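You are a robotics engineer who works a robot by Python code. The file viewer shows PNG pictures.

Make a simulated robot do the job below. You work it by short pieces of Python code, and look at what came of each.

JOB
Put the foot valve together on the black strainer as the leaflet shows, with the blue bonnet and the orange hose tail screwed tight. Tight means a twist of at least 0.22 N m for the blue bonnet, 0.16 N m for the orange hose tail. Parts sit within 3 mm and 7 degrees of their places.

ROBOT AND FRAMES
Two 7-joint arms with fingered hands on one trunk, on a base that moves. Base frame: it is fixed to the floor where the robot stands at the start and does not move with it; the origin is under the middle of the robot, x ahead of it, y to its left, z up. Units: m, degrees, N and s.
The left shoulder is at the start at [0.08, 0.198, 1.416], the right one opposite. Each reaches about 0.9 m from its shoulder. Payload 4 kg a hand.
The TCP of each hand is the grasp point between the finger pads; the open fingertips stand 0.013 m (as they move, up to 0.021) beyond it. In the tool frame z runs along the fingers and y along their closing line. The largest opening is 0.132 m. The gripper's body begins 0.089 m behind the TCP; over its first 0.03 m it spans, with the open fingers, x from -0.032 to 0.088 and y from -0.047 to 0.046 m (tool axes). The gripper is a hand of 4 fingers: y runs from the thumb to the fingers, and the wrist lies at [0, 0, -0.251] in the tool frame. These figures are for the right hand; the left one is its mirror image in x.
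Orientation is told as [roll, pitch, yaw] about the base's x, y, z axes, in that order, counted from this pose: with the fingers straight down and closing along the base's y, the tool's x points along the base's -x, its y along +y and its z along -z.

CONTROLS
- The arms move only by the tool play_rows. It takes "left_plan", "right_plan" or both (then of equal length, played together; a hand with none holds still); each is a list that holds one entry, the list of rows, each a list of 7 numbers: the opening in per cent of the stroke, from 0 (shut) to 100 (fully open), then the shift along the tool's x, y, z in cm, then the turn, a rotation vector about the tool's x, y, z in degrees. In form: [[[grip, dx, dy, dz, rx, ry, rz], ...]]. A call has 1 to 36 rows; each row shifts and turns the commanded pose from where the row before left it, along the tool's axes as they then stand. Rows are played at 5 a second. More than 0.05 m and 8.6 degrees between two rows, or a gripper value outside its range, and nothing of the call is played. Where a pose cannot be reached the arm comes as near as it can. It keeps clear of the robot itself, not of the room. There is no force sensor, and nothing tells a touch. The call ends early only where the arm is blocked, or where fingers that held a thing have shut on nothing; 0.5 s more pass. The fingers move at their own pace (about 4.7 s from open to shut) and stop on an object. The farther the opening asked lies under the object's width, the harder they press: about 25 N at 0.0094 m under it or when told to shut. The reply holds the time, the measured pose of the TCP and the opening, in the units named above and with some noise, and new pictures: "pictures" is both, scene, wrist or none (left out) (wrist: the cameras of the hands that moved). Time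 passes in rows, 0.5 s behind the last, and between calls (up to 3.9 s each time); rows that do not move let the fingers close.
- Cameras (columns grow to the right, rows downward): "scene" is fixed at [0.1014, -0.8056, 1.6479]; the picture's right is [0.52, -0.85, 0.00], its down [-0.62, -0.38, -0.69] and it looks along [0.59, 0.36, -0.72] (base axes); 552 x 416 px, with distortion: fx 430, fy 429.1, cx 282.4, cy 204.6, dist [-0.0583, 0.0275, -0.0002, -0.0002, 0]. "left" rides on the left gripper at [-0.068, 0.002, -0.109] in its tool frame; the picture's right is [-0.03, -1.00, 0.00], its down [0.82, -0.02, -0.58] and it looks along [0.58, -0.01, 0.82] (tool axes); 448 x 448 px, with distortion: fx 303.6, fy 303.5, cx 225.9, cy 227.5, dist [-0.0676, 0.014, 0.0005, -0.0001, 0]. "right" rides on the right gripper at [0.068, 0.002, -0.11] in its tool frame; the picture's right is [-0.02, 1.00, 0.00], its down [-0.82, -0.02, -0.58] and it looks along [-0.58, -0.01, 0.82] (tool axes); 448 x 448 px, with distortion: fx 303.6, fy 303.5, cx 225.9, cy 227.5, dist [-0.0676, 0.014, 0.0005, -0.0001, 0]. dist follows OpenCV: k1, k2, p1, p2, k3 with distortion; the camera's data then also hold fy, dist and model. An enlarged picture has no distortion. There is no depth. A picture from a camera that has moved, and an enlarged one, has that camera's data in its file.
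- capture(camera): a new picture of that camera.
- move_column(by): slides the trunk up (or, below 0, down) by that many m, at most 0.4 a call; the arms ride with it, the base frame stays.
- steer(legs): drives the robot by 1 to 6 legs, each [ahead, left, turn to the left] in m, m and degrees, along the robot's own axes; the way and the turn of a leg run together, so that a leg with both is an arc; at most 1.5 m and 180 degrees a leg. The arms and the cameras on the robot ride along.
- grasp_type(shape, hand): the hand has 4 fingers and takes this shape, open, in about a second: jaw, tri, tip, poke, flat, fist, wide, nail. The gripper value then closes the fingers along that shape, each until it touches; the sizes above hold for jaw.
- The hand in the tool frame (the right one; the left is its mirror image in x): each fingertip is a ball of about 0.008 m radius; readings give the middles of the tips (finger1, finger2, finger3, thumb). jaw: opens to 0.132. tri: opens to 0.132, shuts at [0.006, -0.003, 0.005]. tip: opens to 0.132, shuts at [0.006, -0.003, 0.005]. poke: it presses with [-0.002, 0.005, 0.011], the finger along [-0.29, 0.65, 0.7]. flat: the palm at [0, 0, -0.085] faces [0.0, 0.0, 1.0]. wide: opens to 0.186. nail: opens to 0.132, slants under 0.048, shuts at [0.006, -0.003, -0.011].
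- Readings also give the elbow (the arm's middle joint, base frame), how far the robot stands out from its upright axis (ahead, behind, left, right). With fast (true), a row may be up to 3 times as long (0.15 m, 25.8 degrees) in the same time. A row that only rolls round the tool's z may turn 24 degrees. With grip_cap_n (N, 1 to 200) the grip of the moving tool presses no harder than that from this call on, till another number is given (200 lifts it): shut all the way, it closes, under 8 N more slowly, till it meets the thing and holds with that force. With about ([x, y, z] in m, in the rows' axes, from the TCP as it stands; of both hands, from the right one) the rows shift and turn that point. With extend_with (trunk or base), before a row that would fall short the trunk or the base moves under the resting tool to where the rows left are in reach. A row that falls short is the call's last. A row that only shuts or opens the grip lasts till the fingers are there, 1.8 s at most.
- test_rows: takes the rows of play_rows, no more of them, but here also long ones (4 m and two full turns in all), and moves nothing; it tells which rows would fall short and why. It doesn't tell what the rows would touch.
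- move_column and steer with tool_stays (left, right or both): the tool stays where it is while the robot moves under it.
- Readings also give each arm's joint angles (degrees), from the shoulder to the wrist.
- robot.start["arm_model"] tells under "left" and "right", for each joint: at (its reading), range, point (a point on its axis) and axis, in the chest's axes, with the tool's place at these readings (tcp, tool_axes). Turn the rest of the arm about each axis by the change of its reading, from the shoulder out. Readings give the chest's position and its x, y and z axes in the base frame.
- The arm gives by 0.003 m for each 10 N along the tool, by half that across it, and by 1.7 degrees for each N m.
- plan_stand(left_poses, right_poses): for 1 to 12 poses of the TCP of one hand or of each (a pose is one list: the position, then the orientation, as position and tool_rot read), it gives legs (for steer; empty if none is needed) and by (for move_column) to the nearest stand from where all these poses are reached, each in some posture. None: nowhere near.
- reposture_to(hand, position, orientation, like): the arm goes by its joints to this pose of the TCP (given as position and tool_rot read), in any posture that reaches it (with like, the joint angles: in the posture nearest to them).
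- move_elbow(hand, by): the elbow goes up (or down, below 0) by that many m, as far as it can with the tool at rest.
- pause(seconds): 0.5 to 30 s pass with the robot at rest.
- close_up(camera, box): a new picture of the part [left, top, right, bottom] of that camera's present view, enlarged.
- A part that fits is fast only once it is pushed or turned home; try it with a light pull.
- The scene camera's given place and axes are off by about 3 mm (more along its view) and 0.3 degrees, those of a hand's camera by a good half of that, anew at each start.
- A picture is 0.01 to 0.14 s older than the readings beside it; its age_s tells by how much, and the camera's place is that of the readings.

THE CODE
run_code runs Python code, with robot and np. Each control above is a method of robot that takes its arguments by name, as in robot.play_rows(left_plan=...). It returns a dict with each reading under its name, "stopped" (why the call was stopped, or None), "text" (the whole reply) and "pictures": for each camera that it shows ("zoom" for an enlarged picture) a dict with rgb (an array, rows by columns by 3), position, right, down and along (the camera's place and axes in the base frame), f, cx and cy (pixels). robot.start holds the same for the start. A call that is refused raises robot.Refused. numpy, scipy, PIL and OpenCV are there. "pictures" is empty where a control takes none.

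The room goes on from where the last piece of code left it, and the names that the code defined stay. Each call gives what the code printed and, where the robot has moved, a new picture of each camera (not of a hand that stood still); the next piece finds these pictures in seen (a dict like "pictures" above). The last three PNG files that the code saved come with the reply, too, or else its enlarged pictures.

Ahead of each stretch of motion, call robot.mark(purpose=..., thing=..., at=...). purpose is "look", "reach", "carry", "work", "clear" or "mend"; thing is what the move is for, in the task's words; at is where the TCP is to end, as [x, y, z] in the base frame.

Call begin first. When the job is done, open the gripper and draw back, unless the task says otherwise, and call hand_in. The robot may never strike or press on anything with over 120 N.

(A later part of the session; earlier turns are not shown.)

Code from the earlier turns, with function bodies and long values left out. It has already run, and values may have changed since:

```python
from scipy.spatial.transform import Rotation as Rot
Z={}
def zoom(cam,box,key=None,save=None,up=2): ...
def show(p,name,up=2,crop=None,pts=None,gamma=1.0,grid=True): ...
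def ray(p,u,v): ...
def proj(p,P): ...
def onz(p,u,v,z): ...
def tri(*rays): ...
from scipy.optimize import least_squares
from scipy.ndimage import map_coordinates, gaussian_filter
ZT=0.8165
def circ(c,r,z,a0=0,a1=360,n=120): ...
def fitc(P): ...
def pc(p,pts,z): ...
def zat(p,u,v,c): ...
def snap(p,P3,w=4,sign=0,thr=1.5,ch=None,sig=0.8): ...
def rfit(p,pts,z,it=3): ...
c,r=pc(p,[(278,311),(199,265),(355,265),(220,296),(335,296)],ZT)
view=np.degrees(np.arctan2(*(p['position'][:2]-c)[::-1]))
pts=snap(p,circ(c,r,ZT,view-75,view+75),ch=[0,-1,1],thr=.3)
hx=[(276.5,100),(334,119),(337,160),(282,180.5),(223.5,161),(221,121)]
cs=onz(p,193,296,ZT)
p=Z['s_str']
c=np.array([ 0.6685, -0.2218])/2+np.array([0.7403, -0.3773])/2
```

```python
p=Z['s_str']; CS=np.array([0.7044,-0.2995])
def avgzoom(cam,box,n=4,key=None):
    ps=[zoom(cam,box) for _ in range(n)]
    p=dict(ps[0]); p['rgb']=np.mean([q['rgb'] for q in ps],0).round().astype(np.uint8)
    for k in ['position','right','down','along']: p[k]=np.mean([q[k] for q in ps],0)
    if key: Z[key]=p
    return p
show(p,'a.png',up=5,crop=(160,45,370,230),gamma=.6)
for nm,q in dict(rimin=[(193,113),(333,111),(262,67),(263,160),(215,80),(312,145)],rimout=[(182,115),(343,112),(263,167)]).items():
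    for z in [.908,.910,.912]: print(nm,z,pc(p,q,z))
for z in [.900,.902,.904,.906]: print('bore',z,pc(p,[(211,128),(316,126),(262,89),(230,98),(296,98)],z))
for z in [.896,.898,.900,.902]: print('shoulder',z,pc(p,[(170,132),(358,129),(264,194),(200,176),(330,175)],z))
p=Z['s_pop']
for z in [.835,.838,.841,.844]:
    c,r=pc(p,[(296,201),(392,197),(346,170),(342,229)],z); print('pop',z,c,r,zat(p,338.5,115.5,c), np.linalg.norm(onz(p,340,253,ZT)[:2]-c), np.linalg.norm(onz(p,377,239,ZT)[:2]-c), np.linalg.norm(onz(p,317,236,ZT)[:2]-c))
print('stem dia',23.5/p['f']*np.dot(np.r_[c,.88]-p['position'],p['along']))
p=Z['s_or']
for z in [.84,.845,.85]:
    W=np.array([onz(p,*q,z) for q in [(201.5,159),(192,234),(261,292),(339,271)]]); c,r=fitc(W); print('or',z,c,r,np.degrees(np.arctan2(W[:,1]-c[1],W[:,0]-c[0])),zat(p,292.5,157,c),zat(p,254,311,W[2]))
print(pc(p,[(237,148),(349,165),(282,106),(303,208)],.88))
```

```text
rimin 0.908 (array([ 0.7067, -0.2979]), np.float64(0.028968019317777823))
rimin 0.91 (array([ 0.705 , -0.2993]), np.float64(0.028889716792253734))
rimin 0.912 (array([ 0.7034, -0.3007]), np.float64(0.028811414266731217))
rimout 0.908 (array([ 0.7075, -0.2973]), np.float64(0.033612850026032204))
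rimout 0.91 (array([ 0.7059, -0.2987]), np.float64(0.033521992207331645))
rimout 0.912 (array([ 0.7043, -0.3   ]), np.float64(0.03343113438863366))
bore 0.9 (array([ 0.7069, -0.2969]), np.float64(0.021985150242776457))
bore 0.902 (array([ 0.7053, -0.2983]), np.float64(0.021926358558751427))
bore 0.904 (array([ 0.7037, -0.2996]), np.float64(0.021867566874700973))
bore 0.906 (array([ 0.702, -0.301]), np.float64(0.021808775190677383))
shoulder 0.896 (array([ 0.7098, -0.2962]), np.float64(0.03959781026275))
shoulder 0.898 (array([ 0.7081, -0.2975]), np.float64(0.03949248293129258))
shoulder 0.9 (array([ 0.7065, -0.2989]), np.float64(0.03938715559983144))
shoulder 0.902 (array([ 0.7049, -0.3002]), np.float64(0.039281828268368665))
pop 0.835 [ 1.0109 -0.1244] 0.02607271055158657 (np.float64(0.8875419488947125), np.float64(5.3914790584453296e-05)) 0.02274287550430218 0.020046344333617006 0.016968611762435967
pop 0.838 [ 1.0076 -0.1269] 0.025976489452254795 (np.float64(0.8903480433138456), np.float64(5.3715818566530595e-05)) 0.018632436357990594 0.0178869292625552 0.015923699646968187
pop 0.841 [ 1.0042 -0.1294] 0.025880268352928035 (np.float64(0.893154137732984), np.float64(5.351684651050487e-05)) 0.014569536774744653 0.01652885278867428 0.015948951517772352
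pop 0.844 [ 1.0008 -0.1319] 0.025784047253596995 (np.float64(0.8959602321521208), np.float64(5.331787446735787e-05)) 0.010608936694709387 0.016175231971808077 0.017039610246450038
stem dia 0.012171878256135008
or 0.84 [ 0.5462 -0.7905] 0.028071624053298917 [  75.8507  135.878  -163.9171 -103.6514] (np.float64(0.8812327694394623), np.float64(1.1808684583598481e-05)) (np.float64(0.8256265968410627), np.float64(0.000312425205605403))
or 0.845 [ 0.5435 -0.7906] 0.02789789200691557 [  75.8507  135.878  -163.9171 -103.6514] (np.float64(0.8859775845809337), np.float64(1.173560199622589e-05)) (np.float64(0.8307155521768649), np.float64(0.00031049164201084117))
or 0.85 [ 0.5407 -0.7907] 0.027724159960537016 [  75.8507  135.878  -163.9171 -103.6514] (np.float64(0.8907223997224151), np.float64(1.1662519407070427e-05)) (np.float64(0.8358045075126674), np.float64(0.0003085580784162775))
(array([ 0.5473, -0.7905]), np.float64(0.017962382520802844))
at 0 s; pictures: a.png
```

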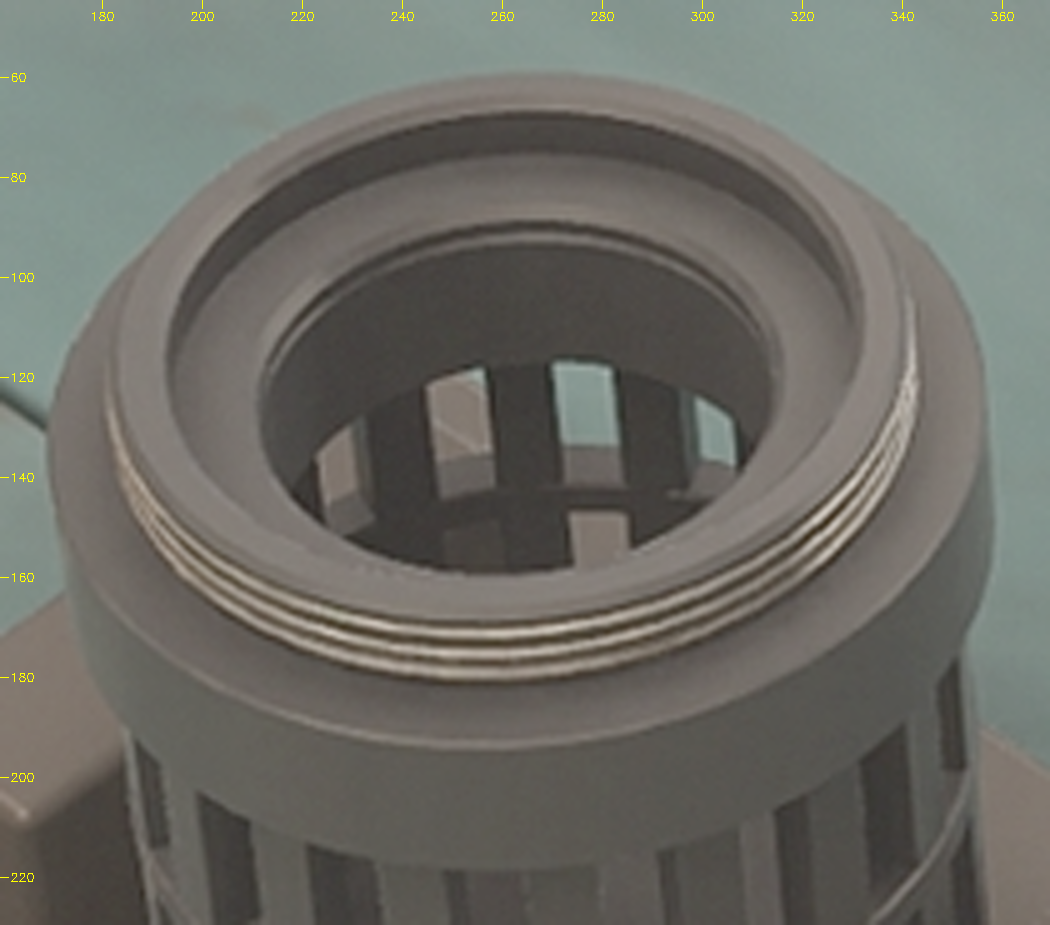

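```python
S=robot.start['pictures']
sc=S['scene']
th=np.radians(-10.7); U=np.array([np.cos(th),np.sin(th),0]); V=np.array([-np.sin(th),np.cos(th),0])
def uv(P): return np.round([P@U,P@V,P[2]],3)
for nm,q,z in [('edge',(139,183),ZT),('edge',(250,290),ZT),('edge',(398,414),ZT),('leg',(199,335),0),('leg',(191,329),0),('leg',(207,329),0),('leg2',(92,231),0),('back',(265,107),ZT),('back',(348,152),ZT),('leaf',(327,207),ZT),('leaf',(425,266),ZT),('tray',(298,288),.845),('tray',(327,260),.845),('tray',(370,293),.845),('tray',(342,322),.845),('pump',(406,305),ZT),('pump',(419,314),ZT)]:
    P=onz(sc,*q,z); print(nm,P,uv(P))
for q,z in [((240,153),.02),((240,153),.1),((240,172),.25),((240,172),.3),((182,215),.3),((301,215),.3),((240,172),.35)]: print('base',onz(S['left'],*q,z))
for q in [(313,131),(348,139),(285,230)]: P=onz(S['right'],*q,0); print('leg r',P,uv(P))
AM=robot.start['arm_model']
def fk(h,q,full=False):
    m=AM[h]; R=np.eye(3); t=np.zeros(3); pts=[]
    for i in range(7):
        a=np.array(m['axis'][i]); a=a/np.linalg.norm(a); pt=np.array(m['point'][i])
        pts.append(R@pt+t)
        Ri=Rot.from_rotvec(a*np.radians(q[i]-m['at'][i])).as_matrix()
        t=R@(pt-Ri@pt)+t; R=R@Ri
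    P=R@np.array(m['tcp'])+t; RT=R@np.array(m['tool_axes']).T
    return (P,RT,np.array(pts)) if full else (P,RT)
R0=np.diag([-1.,1,-1])
def Rrpy(r,p,y): return Rot.from_euler('xyz',[r,p,y],degrees=True).as_matrix()@R0
def rpy(R): return Rot.from_matrix(R@R0).as_euler('xyz',degrees=True)
def ik(h,P,R,q0):
    lo,hi=np.array(AM[h]['range']).T
    f=lambda q:np.r_[(fk(h,q)[0]-P)*100,Rot.from_matrix(fk(h,q)[1]@R.T).as_rotvec()*20,(q-q0)*1e-4]
    s=least_squares(f,np.clip(q0,lo+1.1,hi-1.1),bounds=(lo+1,hi-1)); return s.x,np.linalg.norm(s.fun[:6])
r=robot.capture(camera='left'); print(r.keys(), r['text'])
L=[[1.01,-.125,.86,0,0,169],[.92,-.09,.835,0,0,169],[.958,-.3185,.88,0,0,153],[.958,-.3185,1.05,0,0,153],[.7046,-.2995,.95,0,0,150],[.7046,-.2995,1.06,0,0,150]]
Rr=[[.738,-.606,.83,0,0,-11],[.7046,-.2995,.92,0,0,-11],[.603,-.506,.84,0,0,-11],[.546,-.79,.85,0,0,-11],[.7046,-.2995,1.06,0,0,-11]]
print(robot.plan_stand(left_poses=L,right_poses=Rr)['text'])
```

```text
edge [0.6402 0.0002 0.8165] [0.629 0.119 0.816]
edge [ 0.5142 -0.4672  0.8165] [ 0.592 -0.364  0.816]
edge [ 0.4344 -0.8518  0.8165] [ 0.585 -0.756  0.816]
leg [ 0.6288 -0.0786  0.    ] [0.632 0.04  0.   ]
leg [ 0.6324 -0.033   0.    ] [0.628 0.085 0.   ]
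leg [ 0.6677 -0.0899  0.    ] [0.673 0.036 0.   ]
leg2 [0.7849 0.7426 0.    ] [0.633 0.875 0.   ]
back [ 1.145  -0.0964  0.8165] [1.143 0.118 0.816]
back [ 1.0731 -0.4443  0.8165] [ 1.137 -0.237  0.816]
leaf [ 0.8344 -0.496   0.8165] [ 0.912 -0.332  0.816]
leaf [ 0.7842 -0.7836  0.8165] [ 0.916 -0.624  0.816]
tray [ 0.559  -0.5653  0.845 ] [ 0.654 -0.452  0.845]
tray [ 0.6593 -0.5844  0.845 ] [ 0.756 -0.452  0.845]
tray [ 0.6291 -0.7051  0.845 ] [ 0.749 -0.576  0.845]
tray [ 0.535  -0.6838  0.845 ] [ 0.653 -0.573  0.845]
pump [ 0.6606 -0.7821  0.8165] [ 0.794 -0.646  0.816]
pump [ 0.654  -0.8144  0.8165] [ 0.794 -0.679  0.816]
base [ 0.2159 -0.0001  0.02  ]
base [0.2473 0.0046 0.1   ]
base [0.2377 0.01   0.25  ]
base [0.2609 0.0131 0.3   ]
base [0.089  0.2111 0.3   ]
base [ 0.1002 -0.214   0.3   ]
base [0.2841 0.0162 0.35  ]
leg r [ 0.6255 -0.0619  0.    ] [0.626 0.055 0.   ]
leg r [0.6569 0.0735 0.    ] [0.632 0.194 0.   ]
leg r [ 1.0688 -0.1271  0.    ] [1.074 0.074 0.   ]
dict_keys(['stopped', 'text', 'taken', 'pictures']) taken
legs: None
by: None
at 0 s; pictures: scene
```

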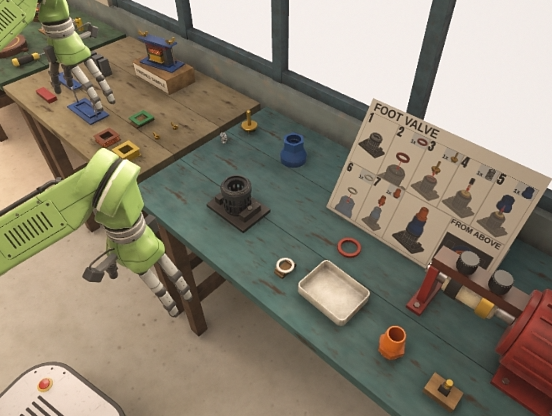

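```python
def tochest(P,R,st):
    Rc=Rot.from_euler('z',st[2],degrees=True).as_matrix(); return Rc.T@(np.array(P)-np.array([st[0],st[1],st[3]])),Rc.T@R
import time
for h in ['left','right']:
  for dz in [-.6,-.55,-.5,-.45,-.4,-.35,-.3,-.25,-.2]:
    ok=[];q=np.array(AM[h]['at'])
    for d in np.arange(.2,.7,.02):
        qq,e=ik(h,np.array([.077+d,.198 if h=='left' else -.198,dz]),Rrpy(0,0,169 if h=='left' else -11),q)
        if e<.05: ok.append(d)
    print(h,dz,(round(min(ok),2),round(max(ok),2)) if ok else None)
```

```text
left -0.6 (np.float64(0.2), np.float64(0.54))
left -0.55 (np.float64(0.2), np.float64(0.56))
left -0.5 (np.float64(0.2), np.float64(0.58))
left -0.45 (np.float64(0.2), np.float64(0.6))
left -0.4 (np.float64(0.2), np.float64(0.62))
left -0.35 (np.float64(0.24), np.float64(0.64))
left -0.3 (np.float64(0.42), np.float64(0.64))
left -0.25 (np.float64(0.48), np.float64(0.64))
left -0.2 (np.float64(0.5), np.float64(0.64))
right -0.6 (np.float64(0.2), np.float64(0.54))
right -0.55 (np.float64(0.2), np.float64(0.56))
right -0.5 (np.float64(0.2), np.float64(0.58))
right -0.45 (np.float64(0.2), np.float64(0.6))
right -0.4 (np.float64(0.2), np.float64(0.62))
right -0.35 (np.float64(0.24), np.float64(0.64))
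right -0.3 (np.float64(0.42), np.float64(0.64))
right -0.25 (np.float64(0.48), np.float64(0.64))
right -0.2 (np.float64(0.5), np.float64(0.64))
at 0 s; pictures: none, as the robot has not moved
```

```python
def onv(p,q,v):
    o,d=ray(p,*q); return o+d*(v-o@V)/(d@V)
print('leaflet top left',uv(onv(sc,(373,98.5),-.332)))
print('pole',onz(S['left'],320,260,0))
B=0.35*U-0.18*V; st=[B[0],B[1],-33,1.418]; print(st)
for h,lst in [('left',[([1.01,-.125,.84],40),([1.01,-.125,1.05],40),([.92,-.09,.835],40),([.958,-.3185,.88],33),([.958,-.3185,.88],93),([.958,-.3185,1.05],93),([.7046,-.2995,.93],40),([.7046,-.2995,1.05],40),([.7046,-.2995,.97],150)]),
              ('right',[([.738,-.606,.83],-11),([.738,-.606,.83],17),([.7046,-.2995,.92],40),([.603,-.506,.84],-11),([.546,-.79,.85],16),([.7046,-.2995,1.06],40)])]:
    for P,y in lst:
        q,e=ik(h,*tochest(P,Rrpy(0,0,y),st),np.array(AM[h]['at'])); print(h,P,y,q.round(),round(e,3))
zoom('left',[0,120,150,270],'l_f','a.png',gamma if False else 2)
zoom('scene',[130,255,222,324],None,'b.png')
zoom('scene',[40,50,132,119],None,'c.png')
```

```text
leaflet top left [ 1.061 -0.332  1.081]
pole [-0.3735 -0.4585  0.    ]
[np.float64(0.31049448802086144), np.float64(-0.24185361876280276), -33, 1.418]
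left [1.01, -0.125, 0.84] 40 [ 32.  33.  10.  39. 150.  97. -79.] 0.0
left [1.01, -0.125, 1.05] 40 [  32.   26.   33.   56.  115.  153. -114.] 0.0
left [0.92, -0.09, 0.835] 40 [ 37.   7.  22.  62. 144. 111. -89.] 0.0
left [0.958, -0.3185, 0.88] 33 [ 10.  25.  17.  49. 144. 111. -70.] 0.0
left [0.958, -0.3185, 0.88] 93 [ 10.  26.  14.  52. 144. 112. -10.] 0.0
left [0.958, -0.3185, 1.05] 93 [ 10.  26.  26.  65. 107. 163. -47.] 0.0
left [0.7046, -0.2995, 0.93] 40 [ -6. -20.  24. 109. 118. 150. -72.] 0.0
left [0.7046, -0.2995, 1.05] 40 [ -6. -49.  85.  82. 107. 163. -84.] 0.0
left [0.7046, -0.2995, 0.97] 150 [ -45.  -65.   94.   24.  101.   53. -171.] 23.301
right [0.738, -0.606, 0.83] -11 [-15.  19.  27.  35.  30. -97. -68.] 0.0
right [0.738, -0.606, 0.83] 17 [-15.  19.  26.  36.  30. -97. -96.] 0.0
right [0.7046, -0.2995, 0.92] 40 [ -52.    1.   49.   48.   41. -121.  -70.] 0.0
right [0.603, -0.506, 0.84] -11 [ -23.  -27.   55.   61.   35. -108.  -54.] 0.0
right [0.546, -0.79, 0.85] 16 [  18.    0.   39.   50.   35. -108. -122.] 0.0
right [0.7046, -0.2995, 1.06] 40 [ -52.   -2.   73.   41.   60. -147.  -52.] 0.0
at 0 s; pictures: a.png, b.png, c.png
```

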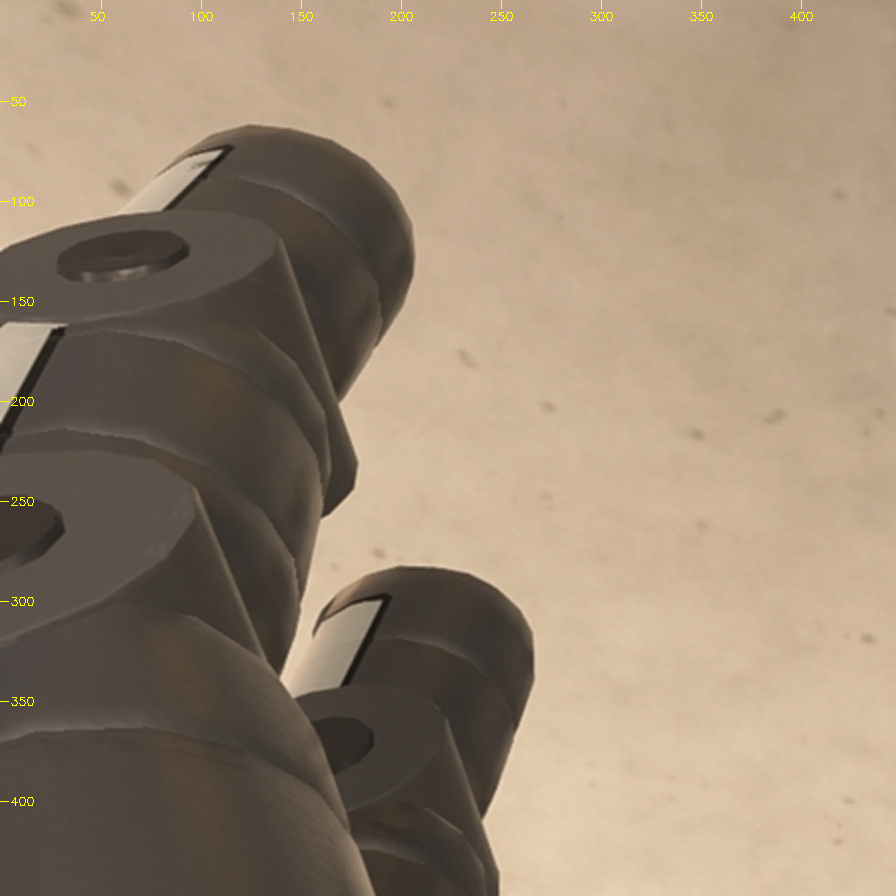

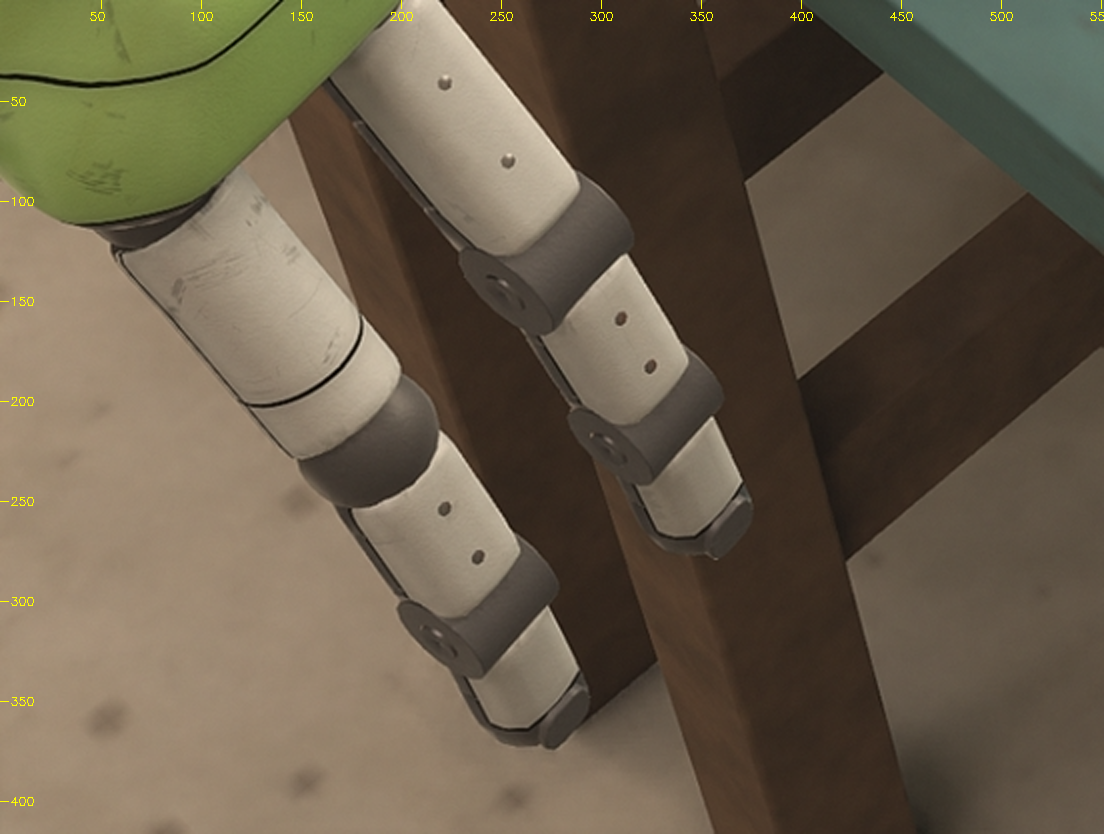

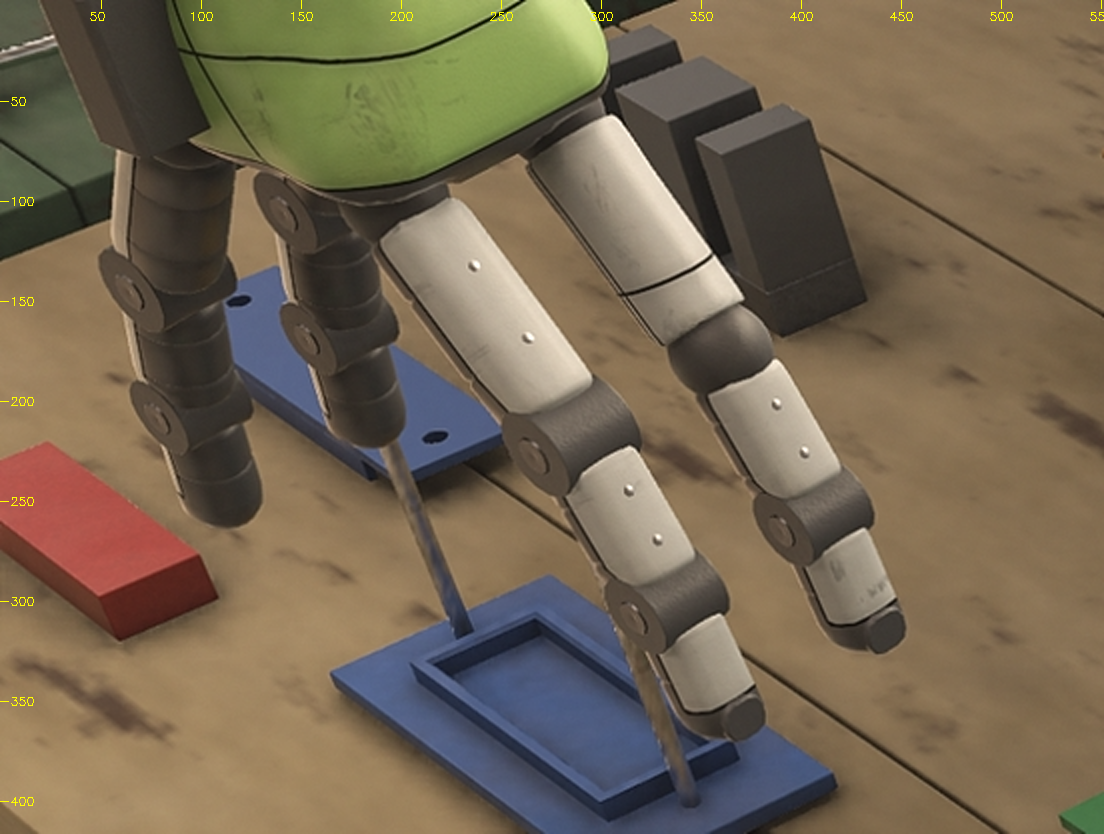

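```python
B=0.35*U-0.18*V; D=B[:2]-np.array([-.002,-.002]); t=np.radians(-28)
M=np.array([[np.sin(t)/t,-(1-np.cos(t))/t],[(1-np.cos(t))/t,np.sin(t)/t]])
w1=np.linalg.solve(M,.35*D); w2=np.array([[np.cos(t),np.sin(t)],[-np.sin(t),np.cos(t)]])@(.65*D)
robot.mark(purpose='reach',thing='red seal ring',at=[0.44,-0.73,0.99])
ST=robot.steer(legs=[[float(w1[0]),float(w1[1]),-28],[float(w2[0]),float(w2[1]),0]])
print(ST['text'])
```

```text
clock: 5.0
left_position: [0.8911, -0.4627, 1.0969]
left_tool_rot: [0.1, 0.2, -27.5]
left_finger_gap: 0.1319
left_shape: jaw
left_fingertips: [[-0.0178, 0.0742, 0.0049], [0.0179, 0.074, 0.0049], [0.0176, -0.0746, 0.0051], [-0.0186, -0.0745, 0.0051]]
left_joint angles: [-13.6, 30.1, 42.8, 42.0, 115.2, 153.5, -141.2]
left_elbow: [0.6678, -0.265, 1.253]
right_position: [0.4461, -0.7276, 0.9872]
right_tool_rot: [0.0, 0.3, -27.6]
right_finger_gap: 0.1323
right_shape: jaw
right_fingertips: [[0.018, 0.0741, 0.0059], [-0.0178, 0.0742, 0.0044], [-0.0179, -0.0743, 0.0047], [0.0185, -0.074, 0.0042]]
right_joint angles: [33.7, -40.2, 74.4, 76.1, 56.1, -142.8, -67.6]
right_elbow: [0.3, -0.4635, 1.1643]
trunk travel left (down, up): [-0.822, 0.018]
robot x, y, heading: [0.3116, -0.236, -27.6]
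stands out: [0.711, 0.275, 0.278, 0.456]
chest position: [0.3164, -0.2412, 1.4159]
chest axes: [[0.8859, -0.4638, -0.0034], [0.4638, 0.886, 0.0008], [0.0027, -0.0023, 1.0]]
at 5 s; pictures: scene, right, left
```

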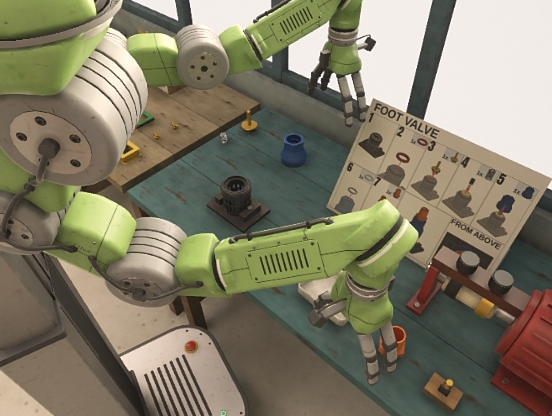

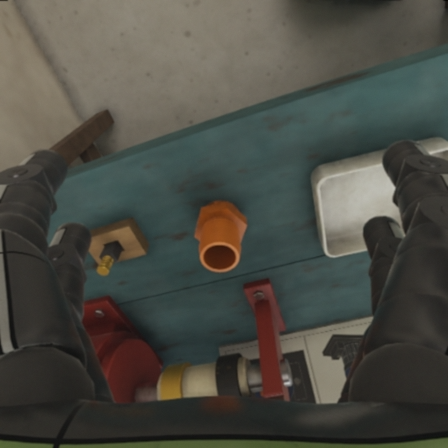

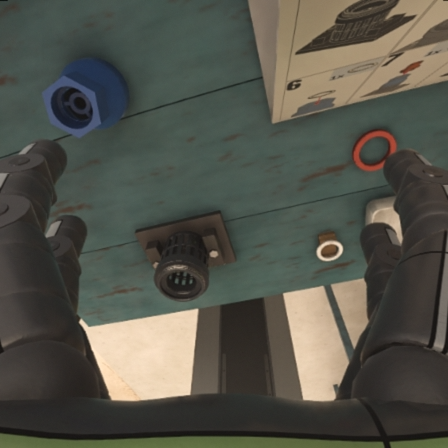

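```python
zoom('left',[130,205,240,315],'l_str',None); show(Z['l_str'],'a.png',gamma=.6)
zoom('left',[35,48,135,148],'l_bon',None); show(Z['l_bon'],'b.png',gamma=.6)
zoom('right',[180,195,260,275],'r_or','c.png')
zoom('left',[292,210,367,285],'l_wash'); zoom('left',[337,112,412,187],'l_red')
```

```text
at 5 s; pictures: a.png, b.png, c.png
```

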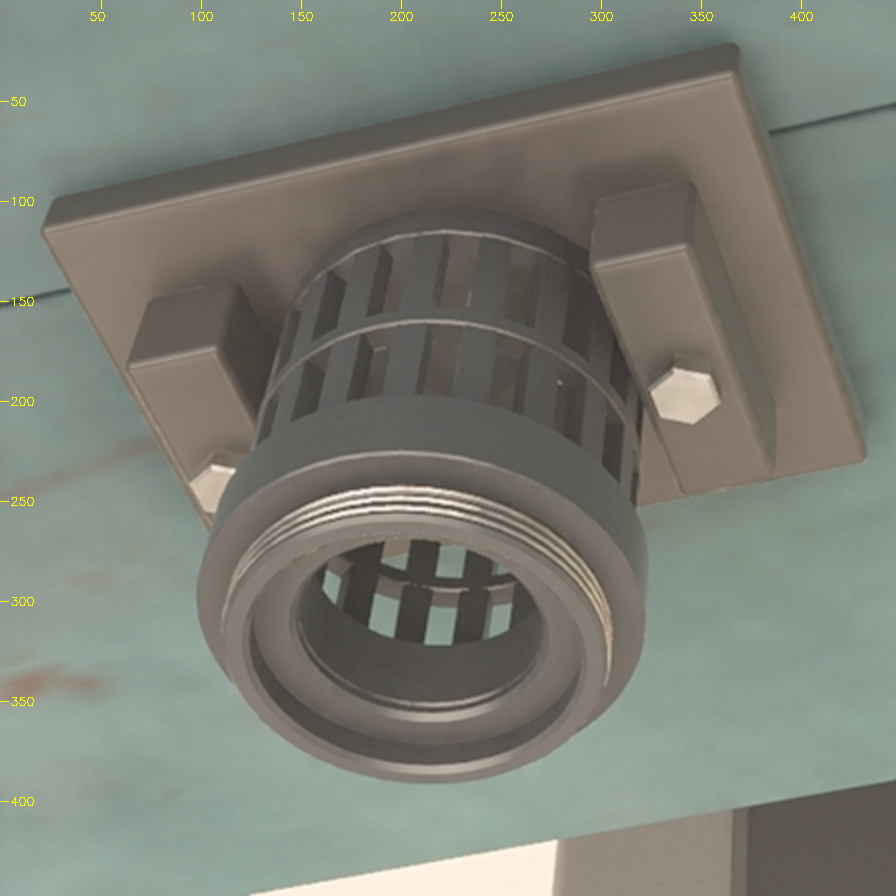

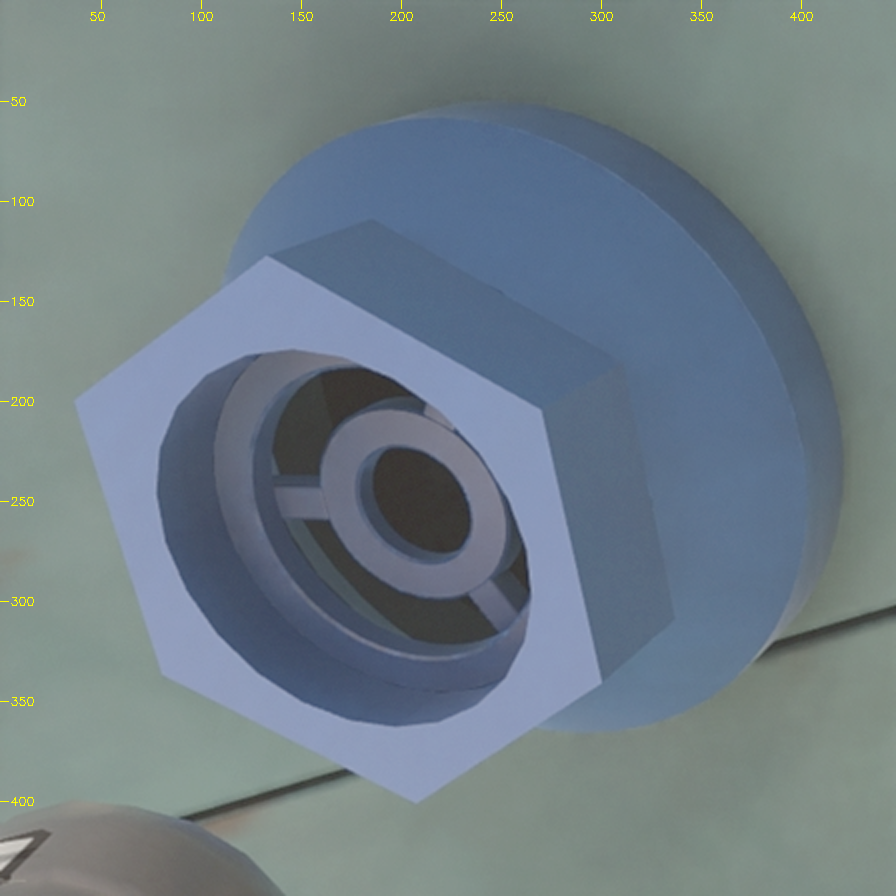

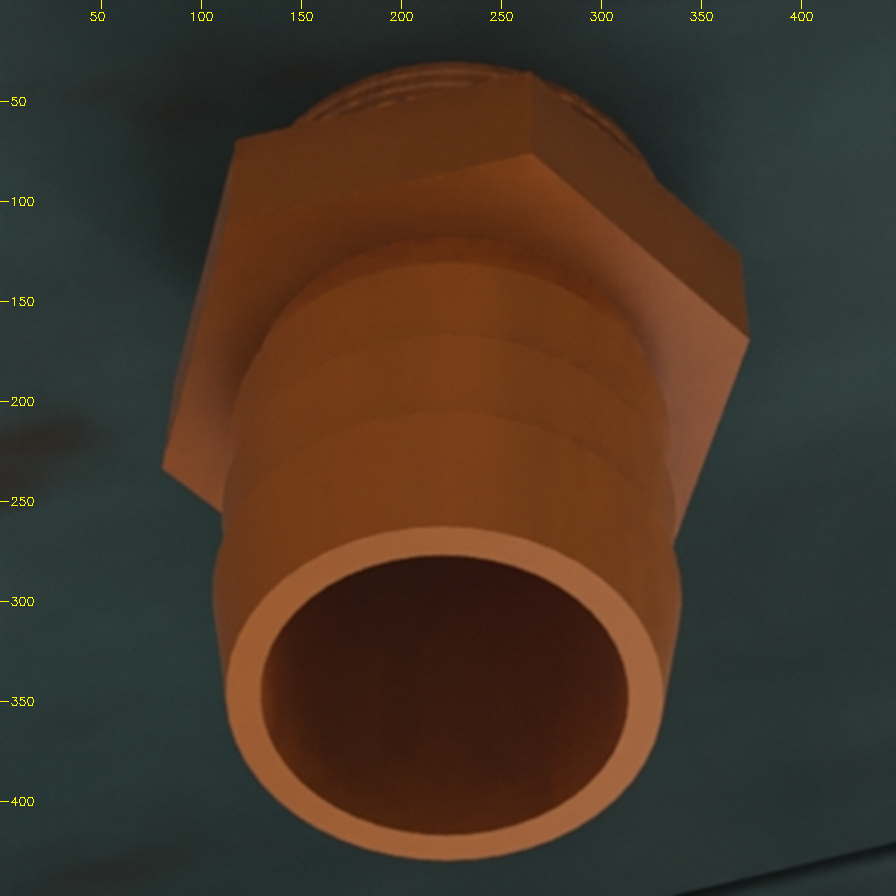

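```python
show(Z['l_wash'],'a.png',gamma=.7,pts=proj(Z['l_wash'],circ([.6031,-.5062],.0208,.8351)))
show(Z['l_red'],'b.png',gamma=.7,pts=proj(Z['l_red'],circ([.7379,-.6063],.028,.8238)))
```

```text
at 5 s; pictures: a.png, b.png
```

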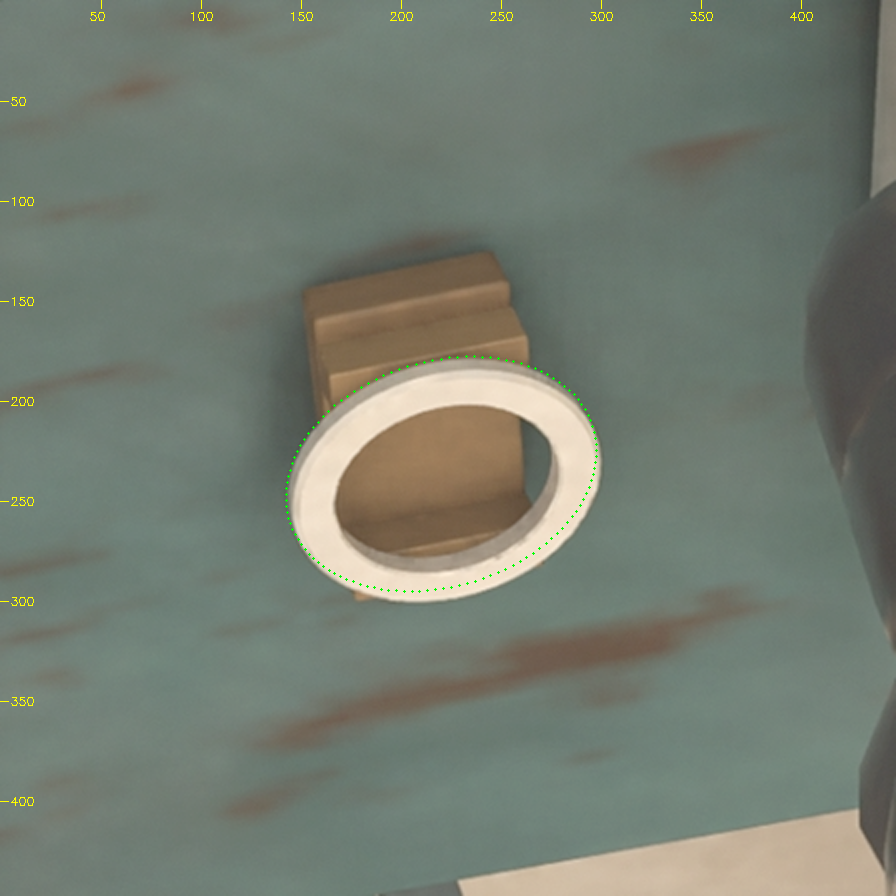

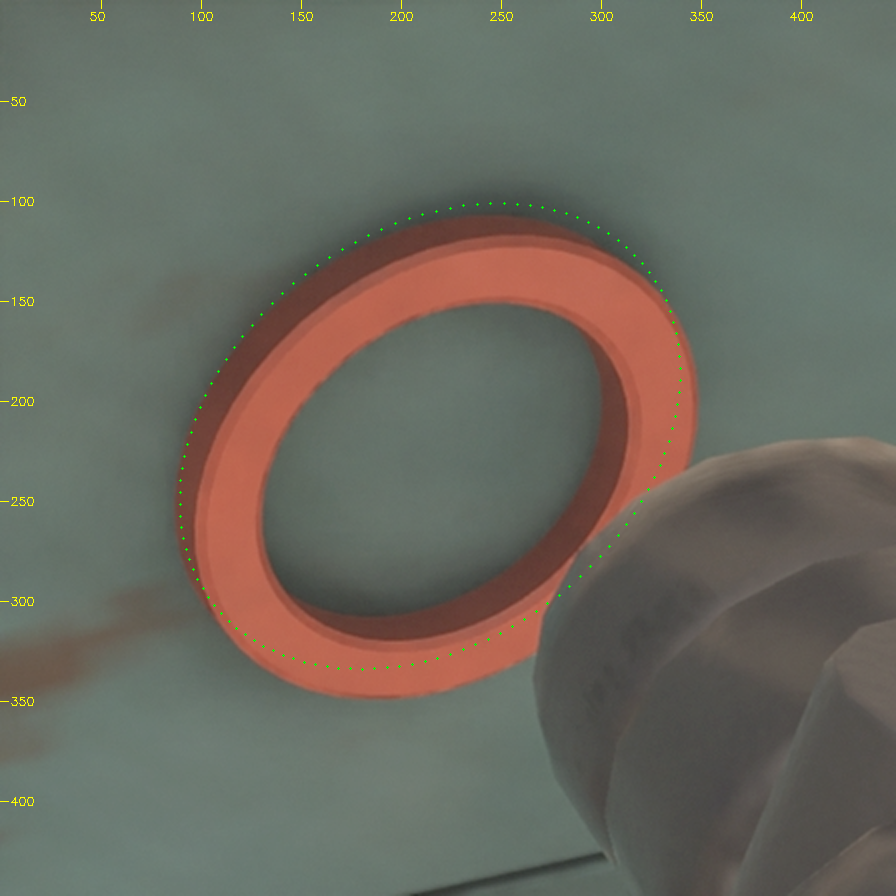

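```python
def camname(k): return {'s':'scene','l':'left','r':'right'}[k[0]]
CAL={c:np.zeros(6) for c in ['scene','left','right']}
def adj(p,d):
    A=np.array([p['right'],p['down'],p['along']]).T; u,_,vt=np.linalg.svd(A); A=u@vt
    q=dict(p); q['position']=np.array(p['position'])+A@d[:3]; A=A@Rot.from_rotvec(d[3:]).as_matrix()
    q['right'],q['down'],q['along']=A.T; return q
def C(k): return adj(Z[k],CAL[camname(k)])
def rays(p,pts):
    pts=np.atleast_2d(pts); d=p['along']+((pts[:,0]-p['cx'])/p['f'])[:,None]*p['right']+((pts[:,1]-p['cy'])/p['f'])[:,None]*p['down']; return d
def onzs(p,pts,z):
    d=rays(p,pts); return p['position']+d*((z-p['position'][2])/d[:,2])[:,None]
def snapc(k,rough,z,w=3,arcs=((0,360),),**kw):
    p=C(k); c,r=pc(p,rough,z) if len(rough)>2 else rough
    for ww in (w,min(w,2)):
        pts=np.vstack([snap(p,circ(c,r,z,a,b,int((b-a)/3)),w=ww,**kw).reshape(-1,2) for a,b in arcs]); c,r,sd,n=rfit(p,pts,z)
    e=np.linalg.norm(onzs(p,pts,z)[:,:2]-c,axis=1)-r; pts=pts[abs(e)<max(2.5*sd,5e-5)]
    print(k,'c',c,'r %.5f sd %.5f n %d'%(r,sd,len(pts))); return pts
PT={};CI={}
PT['bolt1']={'r_str':(99,234),'s_str':(347,257),'l_str':(341.5,197)}
lb=[(133,127),(270.5,204),(300,341),(207.5,401),(80.5,336.5),(37,200)]
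for i in range(6): PT['bh%d'%i]={'s_bon':hx[i],'l_bon':lb[i]}
PT['oh0']={'s_or':(201.5,159),'r_or':(374.5,169)};PT['oh1']={'s_or':(192,234),'r_or':(265.5,76)};PT['oh3']={'s_or':(339,271),'r_or':(80.5,233)}
PT['ob2']={'s_or':(254,311),'r_or':(117,69.5)};PT['ob1']={'s_or':(185.5,252),'r_or':(265,35)}
CI['rim']={'s_str':snapc('s_str',[(193,113),(333,111),(262,67),(263,160),(215,80),(312,145)],.911,sign=1,thr=.8),
 'l_str':snapc('l_str',[(122,315),(294,330),(208,268),(215,381),(150,362),(270,362)],.911,sign=1,thr=.8)}
CI['otop']={'s_or':snapc('s_or',[(246,149),(340,165),(283,114),(302,200)],.882,sign=1),'r_or':snapc('r_or',[(130,345),(313,347),(222,277),(223,416)],.882,sign=1)}
CI['win']={'s_wash':snapc('s_wash',[(233,194),(310,194),(271,162),(271,224)],.836,sign=1),'l_wash':snapc('l_wash',[(167,250),(279,233),(235,202),(212,284)],.836,sign=1),'r_wash':snapc('r_wash',[(154,233),(287,251),(210,201),(232,285)],.836,sign=1)}
CI['redin']={'s_red':snapc('s_red',[(225,205),(327,215),(270,169),(282,250)],.825,sign=1,ch=[1,0,0]),'l_red':snapc('l_red',[(130,258),(314,212),(248,151),(195,319),(170,182),(275,290)],.825,sign=1,ch=[1,0,0])}
X0={'rim':[.7046,-.2995,.911,.029],'otop':[.546,-.79,.882,.015],'win':[.603,-.506,.836,.0147],'redin':[.737,-.606,.825,.021]}
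def BA(verbose=True):
    cams=list(CAL); keys=sorted({k for d in list(PT.values())+list(CI.values()) for k in d})
    grp={k:(k[0],)+tuple(np.round(Z[k]['position'],2)) for k in keys}; G=sorted({g for g in grp.values() if g[0]!='s'})
    x=[CAL[c] for c in cams]+[np.zeros(6) for g in G]+[tri(*[ray(C(k),*q) for k,q in d.items()])[0] for d in PT.values()]+[np.array(X0[n]) for n in CI]
    idx=np.cumsum([0]+[len(a) for a in x]); x=np.concatenate(x)
    def res(x):
        a=[x[idx[i]:idx[i+1]] for i in range(len(idx)-1)]; R=[]
        cal=dict(zip(cams,a[:3])); gn=dict(zip(G,a[3:3+len(G)])); a=a[3+len(G):]
        for c in cams: R.append(cal[c]/(np.array([.003,.003,.005,.005,.005,.005])*(1 if c=='scene' else .55)))
        for g in G: R.append(gn[g]/np.array([.0003]*3+[.001]*3))
        P={k:adj(Z[k],cal[camname(k)]+gn.get(grp[k],0)) for k in keys}
        for d,X in zip(PT.values(),a):
            for k,q in d.items(): R.append((proj(P[k],X)[0]-q)/.7)
        for d,X in zip(CI.values(),a[len(PT):]):
            for k,q in d.items():
                e=np.linalg.norm(onzs(P[k],q,X[2])[:,:2]-X[:2],axis=1)-X[3]
                s=max(.5*np.linalg.norm(X[:3]-P[k]['position'])/P[k]['f'],1e-4)
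                R.append(e/s*np.sqrt(8/len(q)))
        return np.concatenate(R)
    s=least_squares(res,x,x_scale=1e-3); sd=np.sqrt(np.diag(np.linalg.inv(s.jac.T@s.jac)))
    names=cams+G+list(PT)+list(CI); out={}
    for i,n in enumerate(names):
        out[n]=s.x[idx[i]:idx[i+1]]
        if verbose and n not in G: print(n,out[n],(sd[idx[i]:idx[i+1]]*1000).round(1))
    for c in cams: CAL[c]=out[c]
    for n in CI: X0[n]=out[n]
    print('cost',s.cost); return out
E=BA()
```

```text
s_str c [ 0.7035 -0.2999] r 0.02869 sd 0.00009 n 82
l_str c [ 0.7029 -0.301 ] r 0.02855 sd 0.00008 n 85
s_or c [ 0.5459 -0.7905] r 0.01511 sd 0.00002 n 118
r_or c [ 0.5455 -0.7893] r 0.01528 sd 0.00001 n 120
s_wash c [ 0.6031 -0.506 ] r 0.01507 sd 0.00005 n 114
l_wash c [ 0.6012 -0.5063] r 0.01500 sd 0.00005 n 111
r_wash c [ 0.6028 -0.5057] r 0.01498 sd 0.00005 n 116
s_red c [ 0.7366 -0.6066] r 0.02061 sd 0.00006 n 110
l_red c [ 0.734 -0.607] r 0.02054 sd 0.00003 n 101
scene [-0.0099  0.0013  0.0015  0.0024  0.0094 -0.0021] [2.  2.  2.1 1.9 2.  1.6]
left [ 0.0001 -0.0015 -0.0004 -0.0098  0.0031 -0.0061] [1.4 1.5 1.8 1.9 1.9 1.9]
right [-0.0012  0.0011 -0.0016 -0.0039 -0.002   0.0014] [1.1 1.3 1.5 2.  2.2 1.8]
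bolt1 [ 0.6926 -0.3478  0.862 ] [1.5 1.3 1.8]
bh0 [ 0.9791 -0.3263  0.8893] [2.  1.6 2. ]
bh1 [ 0.9532 -0.3601  0.918 ] [1.9 1.5 1.9]
bh2 [ 0.9289 -0.3552  0.924 ] [1.8 1.4 1.8]
bh3 [ 0.9263 -0.3209  0.9081] [1.8 1.5 1.9]
bh4 [ 0.9501 -0.2842  0.8812] [1.9 1.6 2. ]
bh5 [ 0.979  -0.2843  0.8682] [2.  1.7 2.1]
oh0 [ 0.5485 -0.762   0.849 ] [1.6 1.1 2.7]
oh1 [ 0.5216 -0.7695  0.8495] [1.5 1.1 2.6]
oh3 [ 0.5349 -0.8159  0.8492] [1.4 1.2 2.4]
ob2 [ 0.5152 -0.7969  0.8347] [1.4 1.2 2.6]
ob1 [ 0.5217 -0.7696  0.8354] [1.5 1.1 2.8]
rim [ 0.7011 -0.3027  0.9155  0.0286] [1.5 1.3 1.7 0.1]
otop [ 0.5413 -0.7887  0.8905  0.0149] [1.4 1.1 2.2 0.1]
win [ 0.6013 -0.5072  0.8411  0.015 ] [1.3 1.1 1.7 0. ]
redin [ 0.7347 -0.6063  0.8296  0.0204] [1.5 1.2 1.7 0.1]
cost 8024.154022280569
at 5 s; pictures: none, as the robot has not moved
```

```python
CAL={c:np.zeros(6) for c in CAL}
for i in range(6):
    q=proj(Z['l_bon'],onz(Z['s_bon'],*hx[i],.891))[0]; j=np.argmin(np.linalg.norm(np.array(lb)-q,axis=1)); PT['bh%d'%i]={'s_bon':hx[i],'l_bon':lb[j]}
E=BA()
p=C('s_bon'); cb=np.mean([E['bh%d'%i] for i in range(6)],0); print('bonnet top',cb)
pts=snap(Z['s_bon'],circ([.958,-.3185],.0392,ZT,view-75,view+75),ch=[0,-1,1],thr=.3)
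for z in [.816,.818,.82]: print(z,rfit(p,pts,z), pc(C('s_red'),[(283,276),(207,218),(345,228),(230,258),(325,259)],z))
print(tri(ray(C('r_str'),61,65),ray(C('s_str'),308,411)),tri(ray(C('l_str'),368,21),ray(C('s_str'),470.5,283)))
```

```text
scene [-0.0013 -0.0004  0.0048 -0.0003  0.0004  0.0016] [2.  2.  2.1 1.9 2.  1.7]
left [-0.0002  0.0005  0.0001 -0.0009 -0.0008  0.0003] [1.4 1.5 1.8 1.9 1.9 1.9]
right [-0.0001  0.0006  0.001  -0.002  -0.0006 -0.0002] [1.1 1.3 1.5 2.  2.2 1.8]
bolt1 [ 0.6941 -0.3455  0.8581] [1.5 1.3 1.8]
bh0 [ 0.9802 -0.3033  0.8931] [2.  1.6 2. ]
bh1 [ 0.9819 -0.3342  0.8929] [2.  1.6 2. ]
bh2 [ 0.9558 -0.3508  0.8923] [1.9 1.5 1.9]
bh3 [ 0.9282 -0.3368  0.8932] [1.8 1.5 1.9]
bh4 [ 0.9267 -0.3058  0.893 ] [1.9 1.5 1.9]
bh5 [ 0.9528 -0.2887  0.8926] [1.9 1.6 2. ]
oh0 [ 0.5494 -0.761   0.8464] [1.6 1.1 2.7]
oh1 [ 0.5226 -0.7686  0.8468] [1.5 1.1 2.7]
oh3 [ 0.5359 -0.8148  0.8466] [1.5 1.2 2.5]
ob2 [ 0.5161 -0.7959  0.8322] [1.4 1.2 2.6]
ob1 [ 0.5226 -0.7686  0.833 ] [1.5 1.1 2.8]
rim [ 0.7027 -0.3003  0.9118  0.0285] [1.5 1.3 1.7 0.1]
otop [ 0.5427 -0.788   0.8874  0.0149] [1.4 1.2 2.2 0.1]
win [ 0.6021 -0.5052  0.8379  0.0149] [1.3 1.1 1.7 0. ]
redin [ 0.7344 -0.6055  0.8271  0.0204] [1.5 1.2 1.7 0.1]
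cost 6.517055009465396
bonnet top [ 0.9542 -0.3199  0.8929]
0.816 (array([ 0.9575, -0.3181]), np.float64(0.039043861389345805), np.float64(7.94085311569101e-05), np.int64(117)) (array([ 0.7378, -0.6047]), np.float64(0.02780564459651854))
0.818 (array([ 0.9554, -0.3193]), np.float64(0.03894963723648958), np.float64(7.921689535776035e-05), np.int64(117)) (array([ 0.7362, -0.6052]), np.float64(0.027738541517732737))
0.82 (array([ 0.9534, -0.3205]), np.float64(0.038855413083622975), np.float64(7.902525955859603e-05), np.int64(117)) (array([ 0.7347, -0.6057]), np.float64(0.02767143843892742))
(array([ 0.6416, -0.3589,  0.8192]), [np.float64(4.008079572296345e-05), np.float64(4.008079572295926e-05)]) (array([ 0.7378, -0.378 ,  0.8199]), [np.float64(1.4057294109520244e-05), np.float64(1.4057294109440096e-05)])
at 5 s; pictures: none, as the robot has not moved
```

```python
from scipy.interpolate import PchipInterpolator
ZT=.8195
GR={'left':100.,'right':100.}
def pose(h): return np.array(ST[h+'_position']),Rrpy(*ST[h+'_tool_rot'])
CMD={h:pose(h) for h in GR}
def dense(h,wps,rad=.03):
    P0,R_0=CMD[h]; W=[np.r_[P0,rpy(R_0)]]
    for w in wps:
        w=list(w); w=np.array(w[:3]+[0,0,w[3]] if len(w)==4 else w,float); W.append(w)
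    W[0][5]+=360*round((W[1][5]-W[0][5])/360)
    out=[W[0]]
    for i in range(1,len(W)-1):
        a,b,c=W[i-1],W[i],W[i+1]; la=np.linalg.norm((a-b)[:3]); lc=np.linalg.norm((c-b)[:3])
        A=b+(a-b)*min(.5,rad/max(la,1e-6)); Cc=b+(c-b)*min(.5,rad/max(lc,1e-6))
        out+=[(1-t)**2*A+2*t*(1-t)*b+t*t*Cc for t in np.linspace(0,1,12)]
    out.append(W[-1]); return np.array(out)
def plen(D,v,w):
    d=np.diff(D,axis=0); return np.r_[0,np.cumsum(np.maximum(np.linalg.norm(d[:,:3],axis=1)/v,np.linalg.norm(d[:,3:],axis=1)/w)+1e-9)]
def mkrows(h,D,n,v,w,grip):
    s=plen(D,v,w); sp=np.minimum(1,np.minimum(np.arange(n)+.6,np.arange(n)[::-1]+.4)/2.5); cs=np.cumsum(sp)/sp.sum()*s[-1]
    P,R=CMD[h]; rows=[]; poses=[]
    for i,x in enumerate(cs):
        q=np.array([np.interp(x,s,D[:,k]) for k in range(6)]); R2=Rrpy(*q[3:])
        g=grip(i/max(n-1,1)) if callable(grip) else grip
        rows.append([float(g)]+[float(a) for a in np.r_[R.T@(q[:3]-P)*100,Rot.from_matrix(R.T@R2).as_rotvec(degrees=True)]]); P,R=q[:3],R2; poses.append((P,R))
    return rows,poses
def rep(hs):
    print('t',ST['clock'],'stopped',ST['stopped'],'chest',ST['chest position'])
    for h in hs:
        print(h,'pos',ST[h+'_position'],'cmd',CMD[h][0],'rot',ST[h+'_tool_rot'],'cmd',rpy(CMD[h][1]).round(1),'gap',ST[h+'_finger_gap'],'q',ST[h+'_joint angles']); print('  tips',np.array(ST[h+'_fingertips']).tolist())
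def go(left=None,right=None,gl=None,gr=None,v=.04,w=7.5,rad=.03,test=False,nmin=2,**kw):
    global ST
    D={h:dense(h,x,rad) for h,x in (('left',left),('right',right)) if x is not None}
    n=max(nmin,max(int(np.ceil(plen(d,v,w)[-1]+2.6)) for d in D.values())); assert n<=36,n
    G={'left':GR['left'] if gl is None else gl,'right':GR['right'] if gr is None else gr}
    pl={h:mkrows(h,D[h],n,v,w,G[h]) for h in D}; args={h+'_plan':[pl[h][0]] for h in D}
    if test: print(n,robot.test_rows(**args)['text']); return
    ST=robot.play_rows(**args,**kw)
    for h in D: CMD[h]=pl[h][1][-1]; GR[h]=pl[h][0][-1][0]
    rep(D)
    if ST['stopped']: print(ST['text'])
def pct(g): return 100*g/.132
RED=np.array([.7344,-.6055])
go(left=[[1.0,-.127,1.08,40]],right=[[*RED,.94,10],[*RED,.875,10]],gr=pct(.06),rad=.05,test=True)
```

```text
12 every row is in reach
left fingertips at the last pose, as now bent (base frame): [[0.965, -0.057, 1.075], [0.937, -0.08, 1.075], [1.032, -0.194, 1.075], [1.06, -0.171, 1.075]]
right fingertips at the last pose, as now bent (base frame): [[0.703, -0.535, 0.871], [0.738, -0.529, 0.871], [0.764, -0.674, 0.871], [0.729, -0.681, 0.871]]
at 5 s; pictures: scene
```

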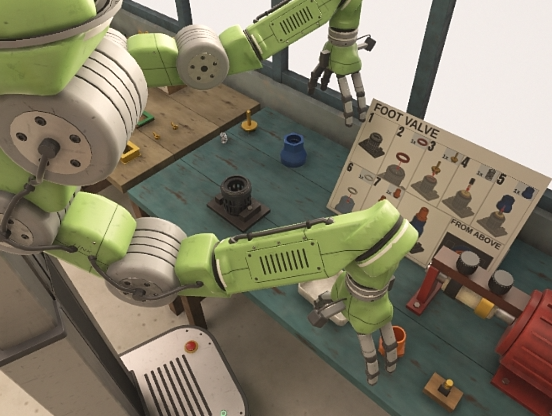

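```python
robot.mark(purpose='reach',thing='red seal ring',at=[*map(float,RED),.875])
go(left=[[1.0,-.127,1.08,40]],right=[[*RED,.94,10],[*RED,.875,10]],gr=pct(.06),rad=.05,v=.032,w=6)
```

```text
t 9.1 stopped None chest [0.3173, -0.2382, 1.4124]
left pos [1.0, -0.1253, 1.078] cmd [ 1.    -0.127  1.08 ] rot [-0.1, 0.0, 39.7] cmd [ 0.  0. 40.] gap 0.1319 q [25.0, 21.5, 46.9, 48.1, 111.8, 157.5, -115.8]
  tips [[-0.0178, 0.0742, 0.0049], [0.0179, 0.074, 0.0049], [0.0176, -0.0746, 0.0051], [-0.0186, -0.0745, 0.0051]]
right pos [0.7336, -0.6073, 0.874] cmd [ 0.7344 -0.6055  0.875 ] rot [-0.4, 0.0, 9.8] cmd [ 0.  0. 10.] gap 0.0596 q [-8.1, 4.2, 41.1, 46.7, 36.3, -111.8, -82.8]
  tips [[0.0179, 0.0379, 0.0049], [-0.0175, 0.0379, 0.0054], [-0.0186, -0.0373, 0.0048], [0.0184, -0.0389, 0.0049]]
at 9 s; pictures: scene, right, left
```

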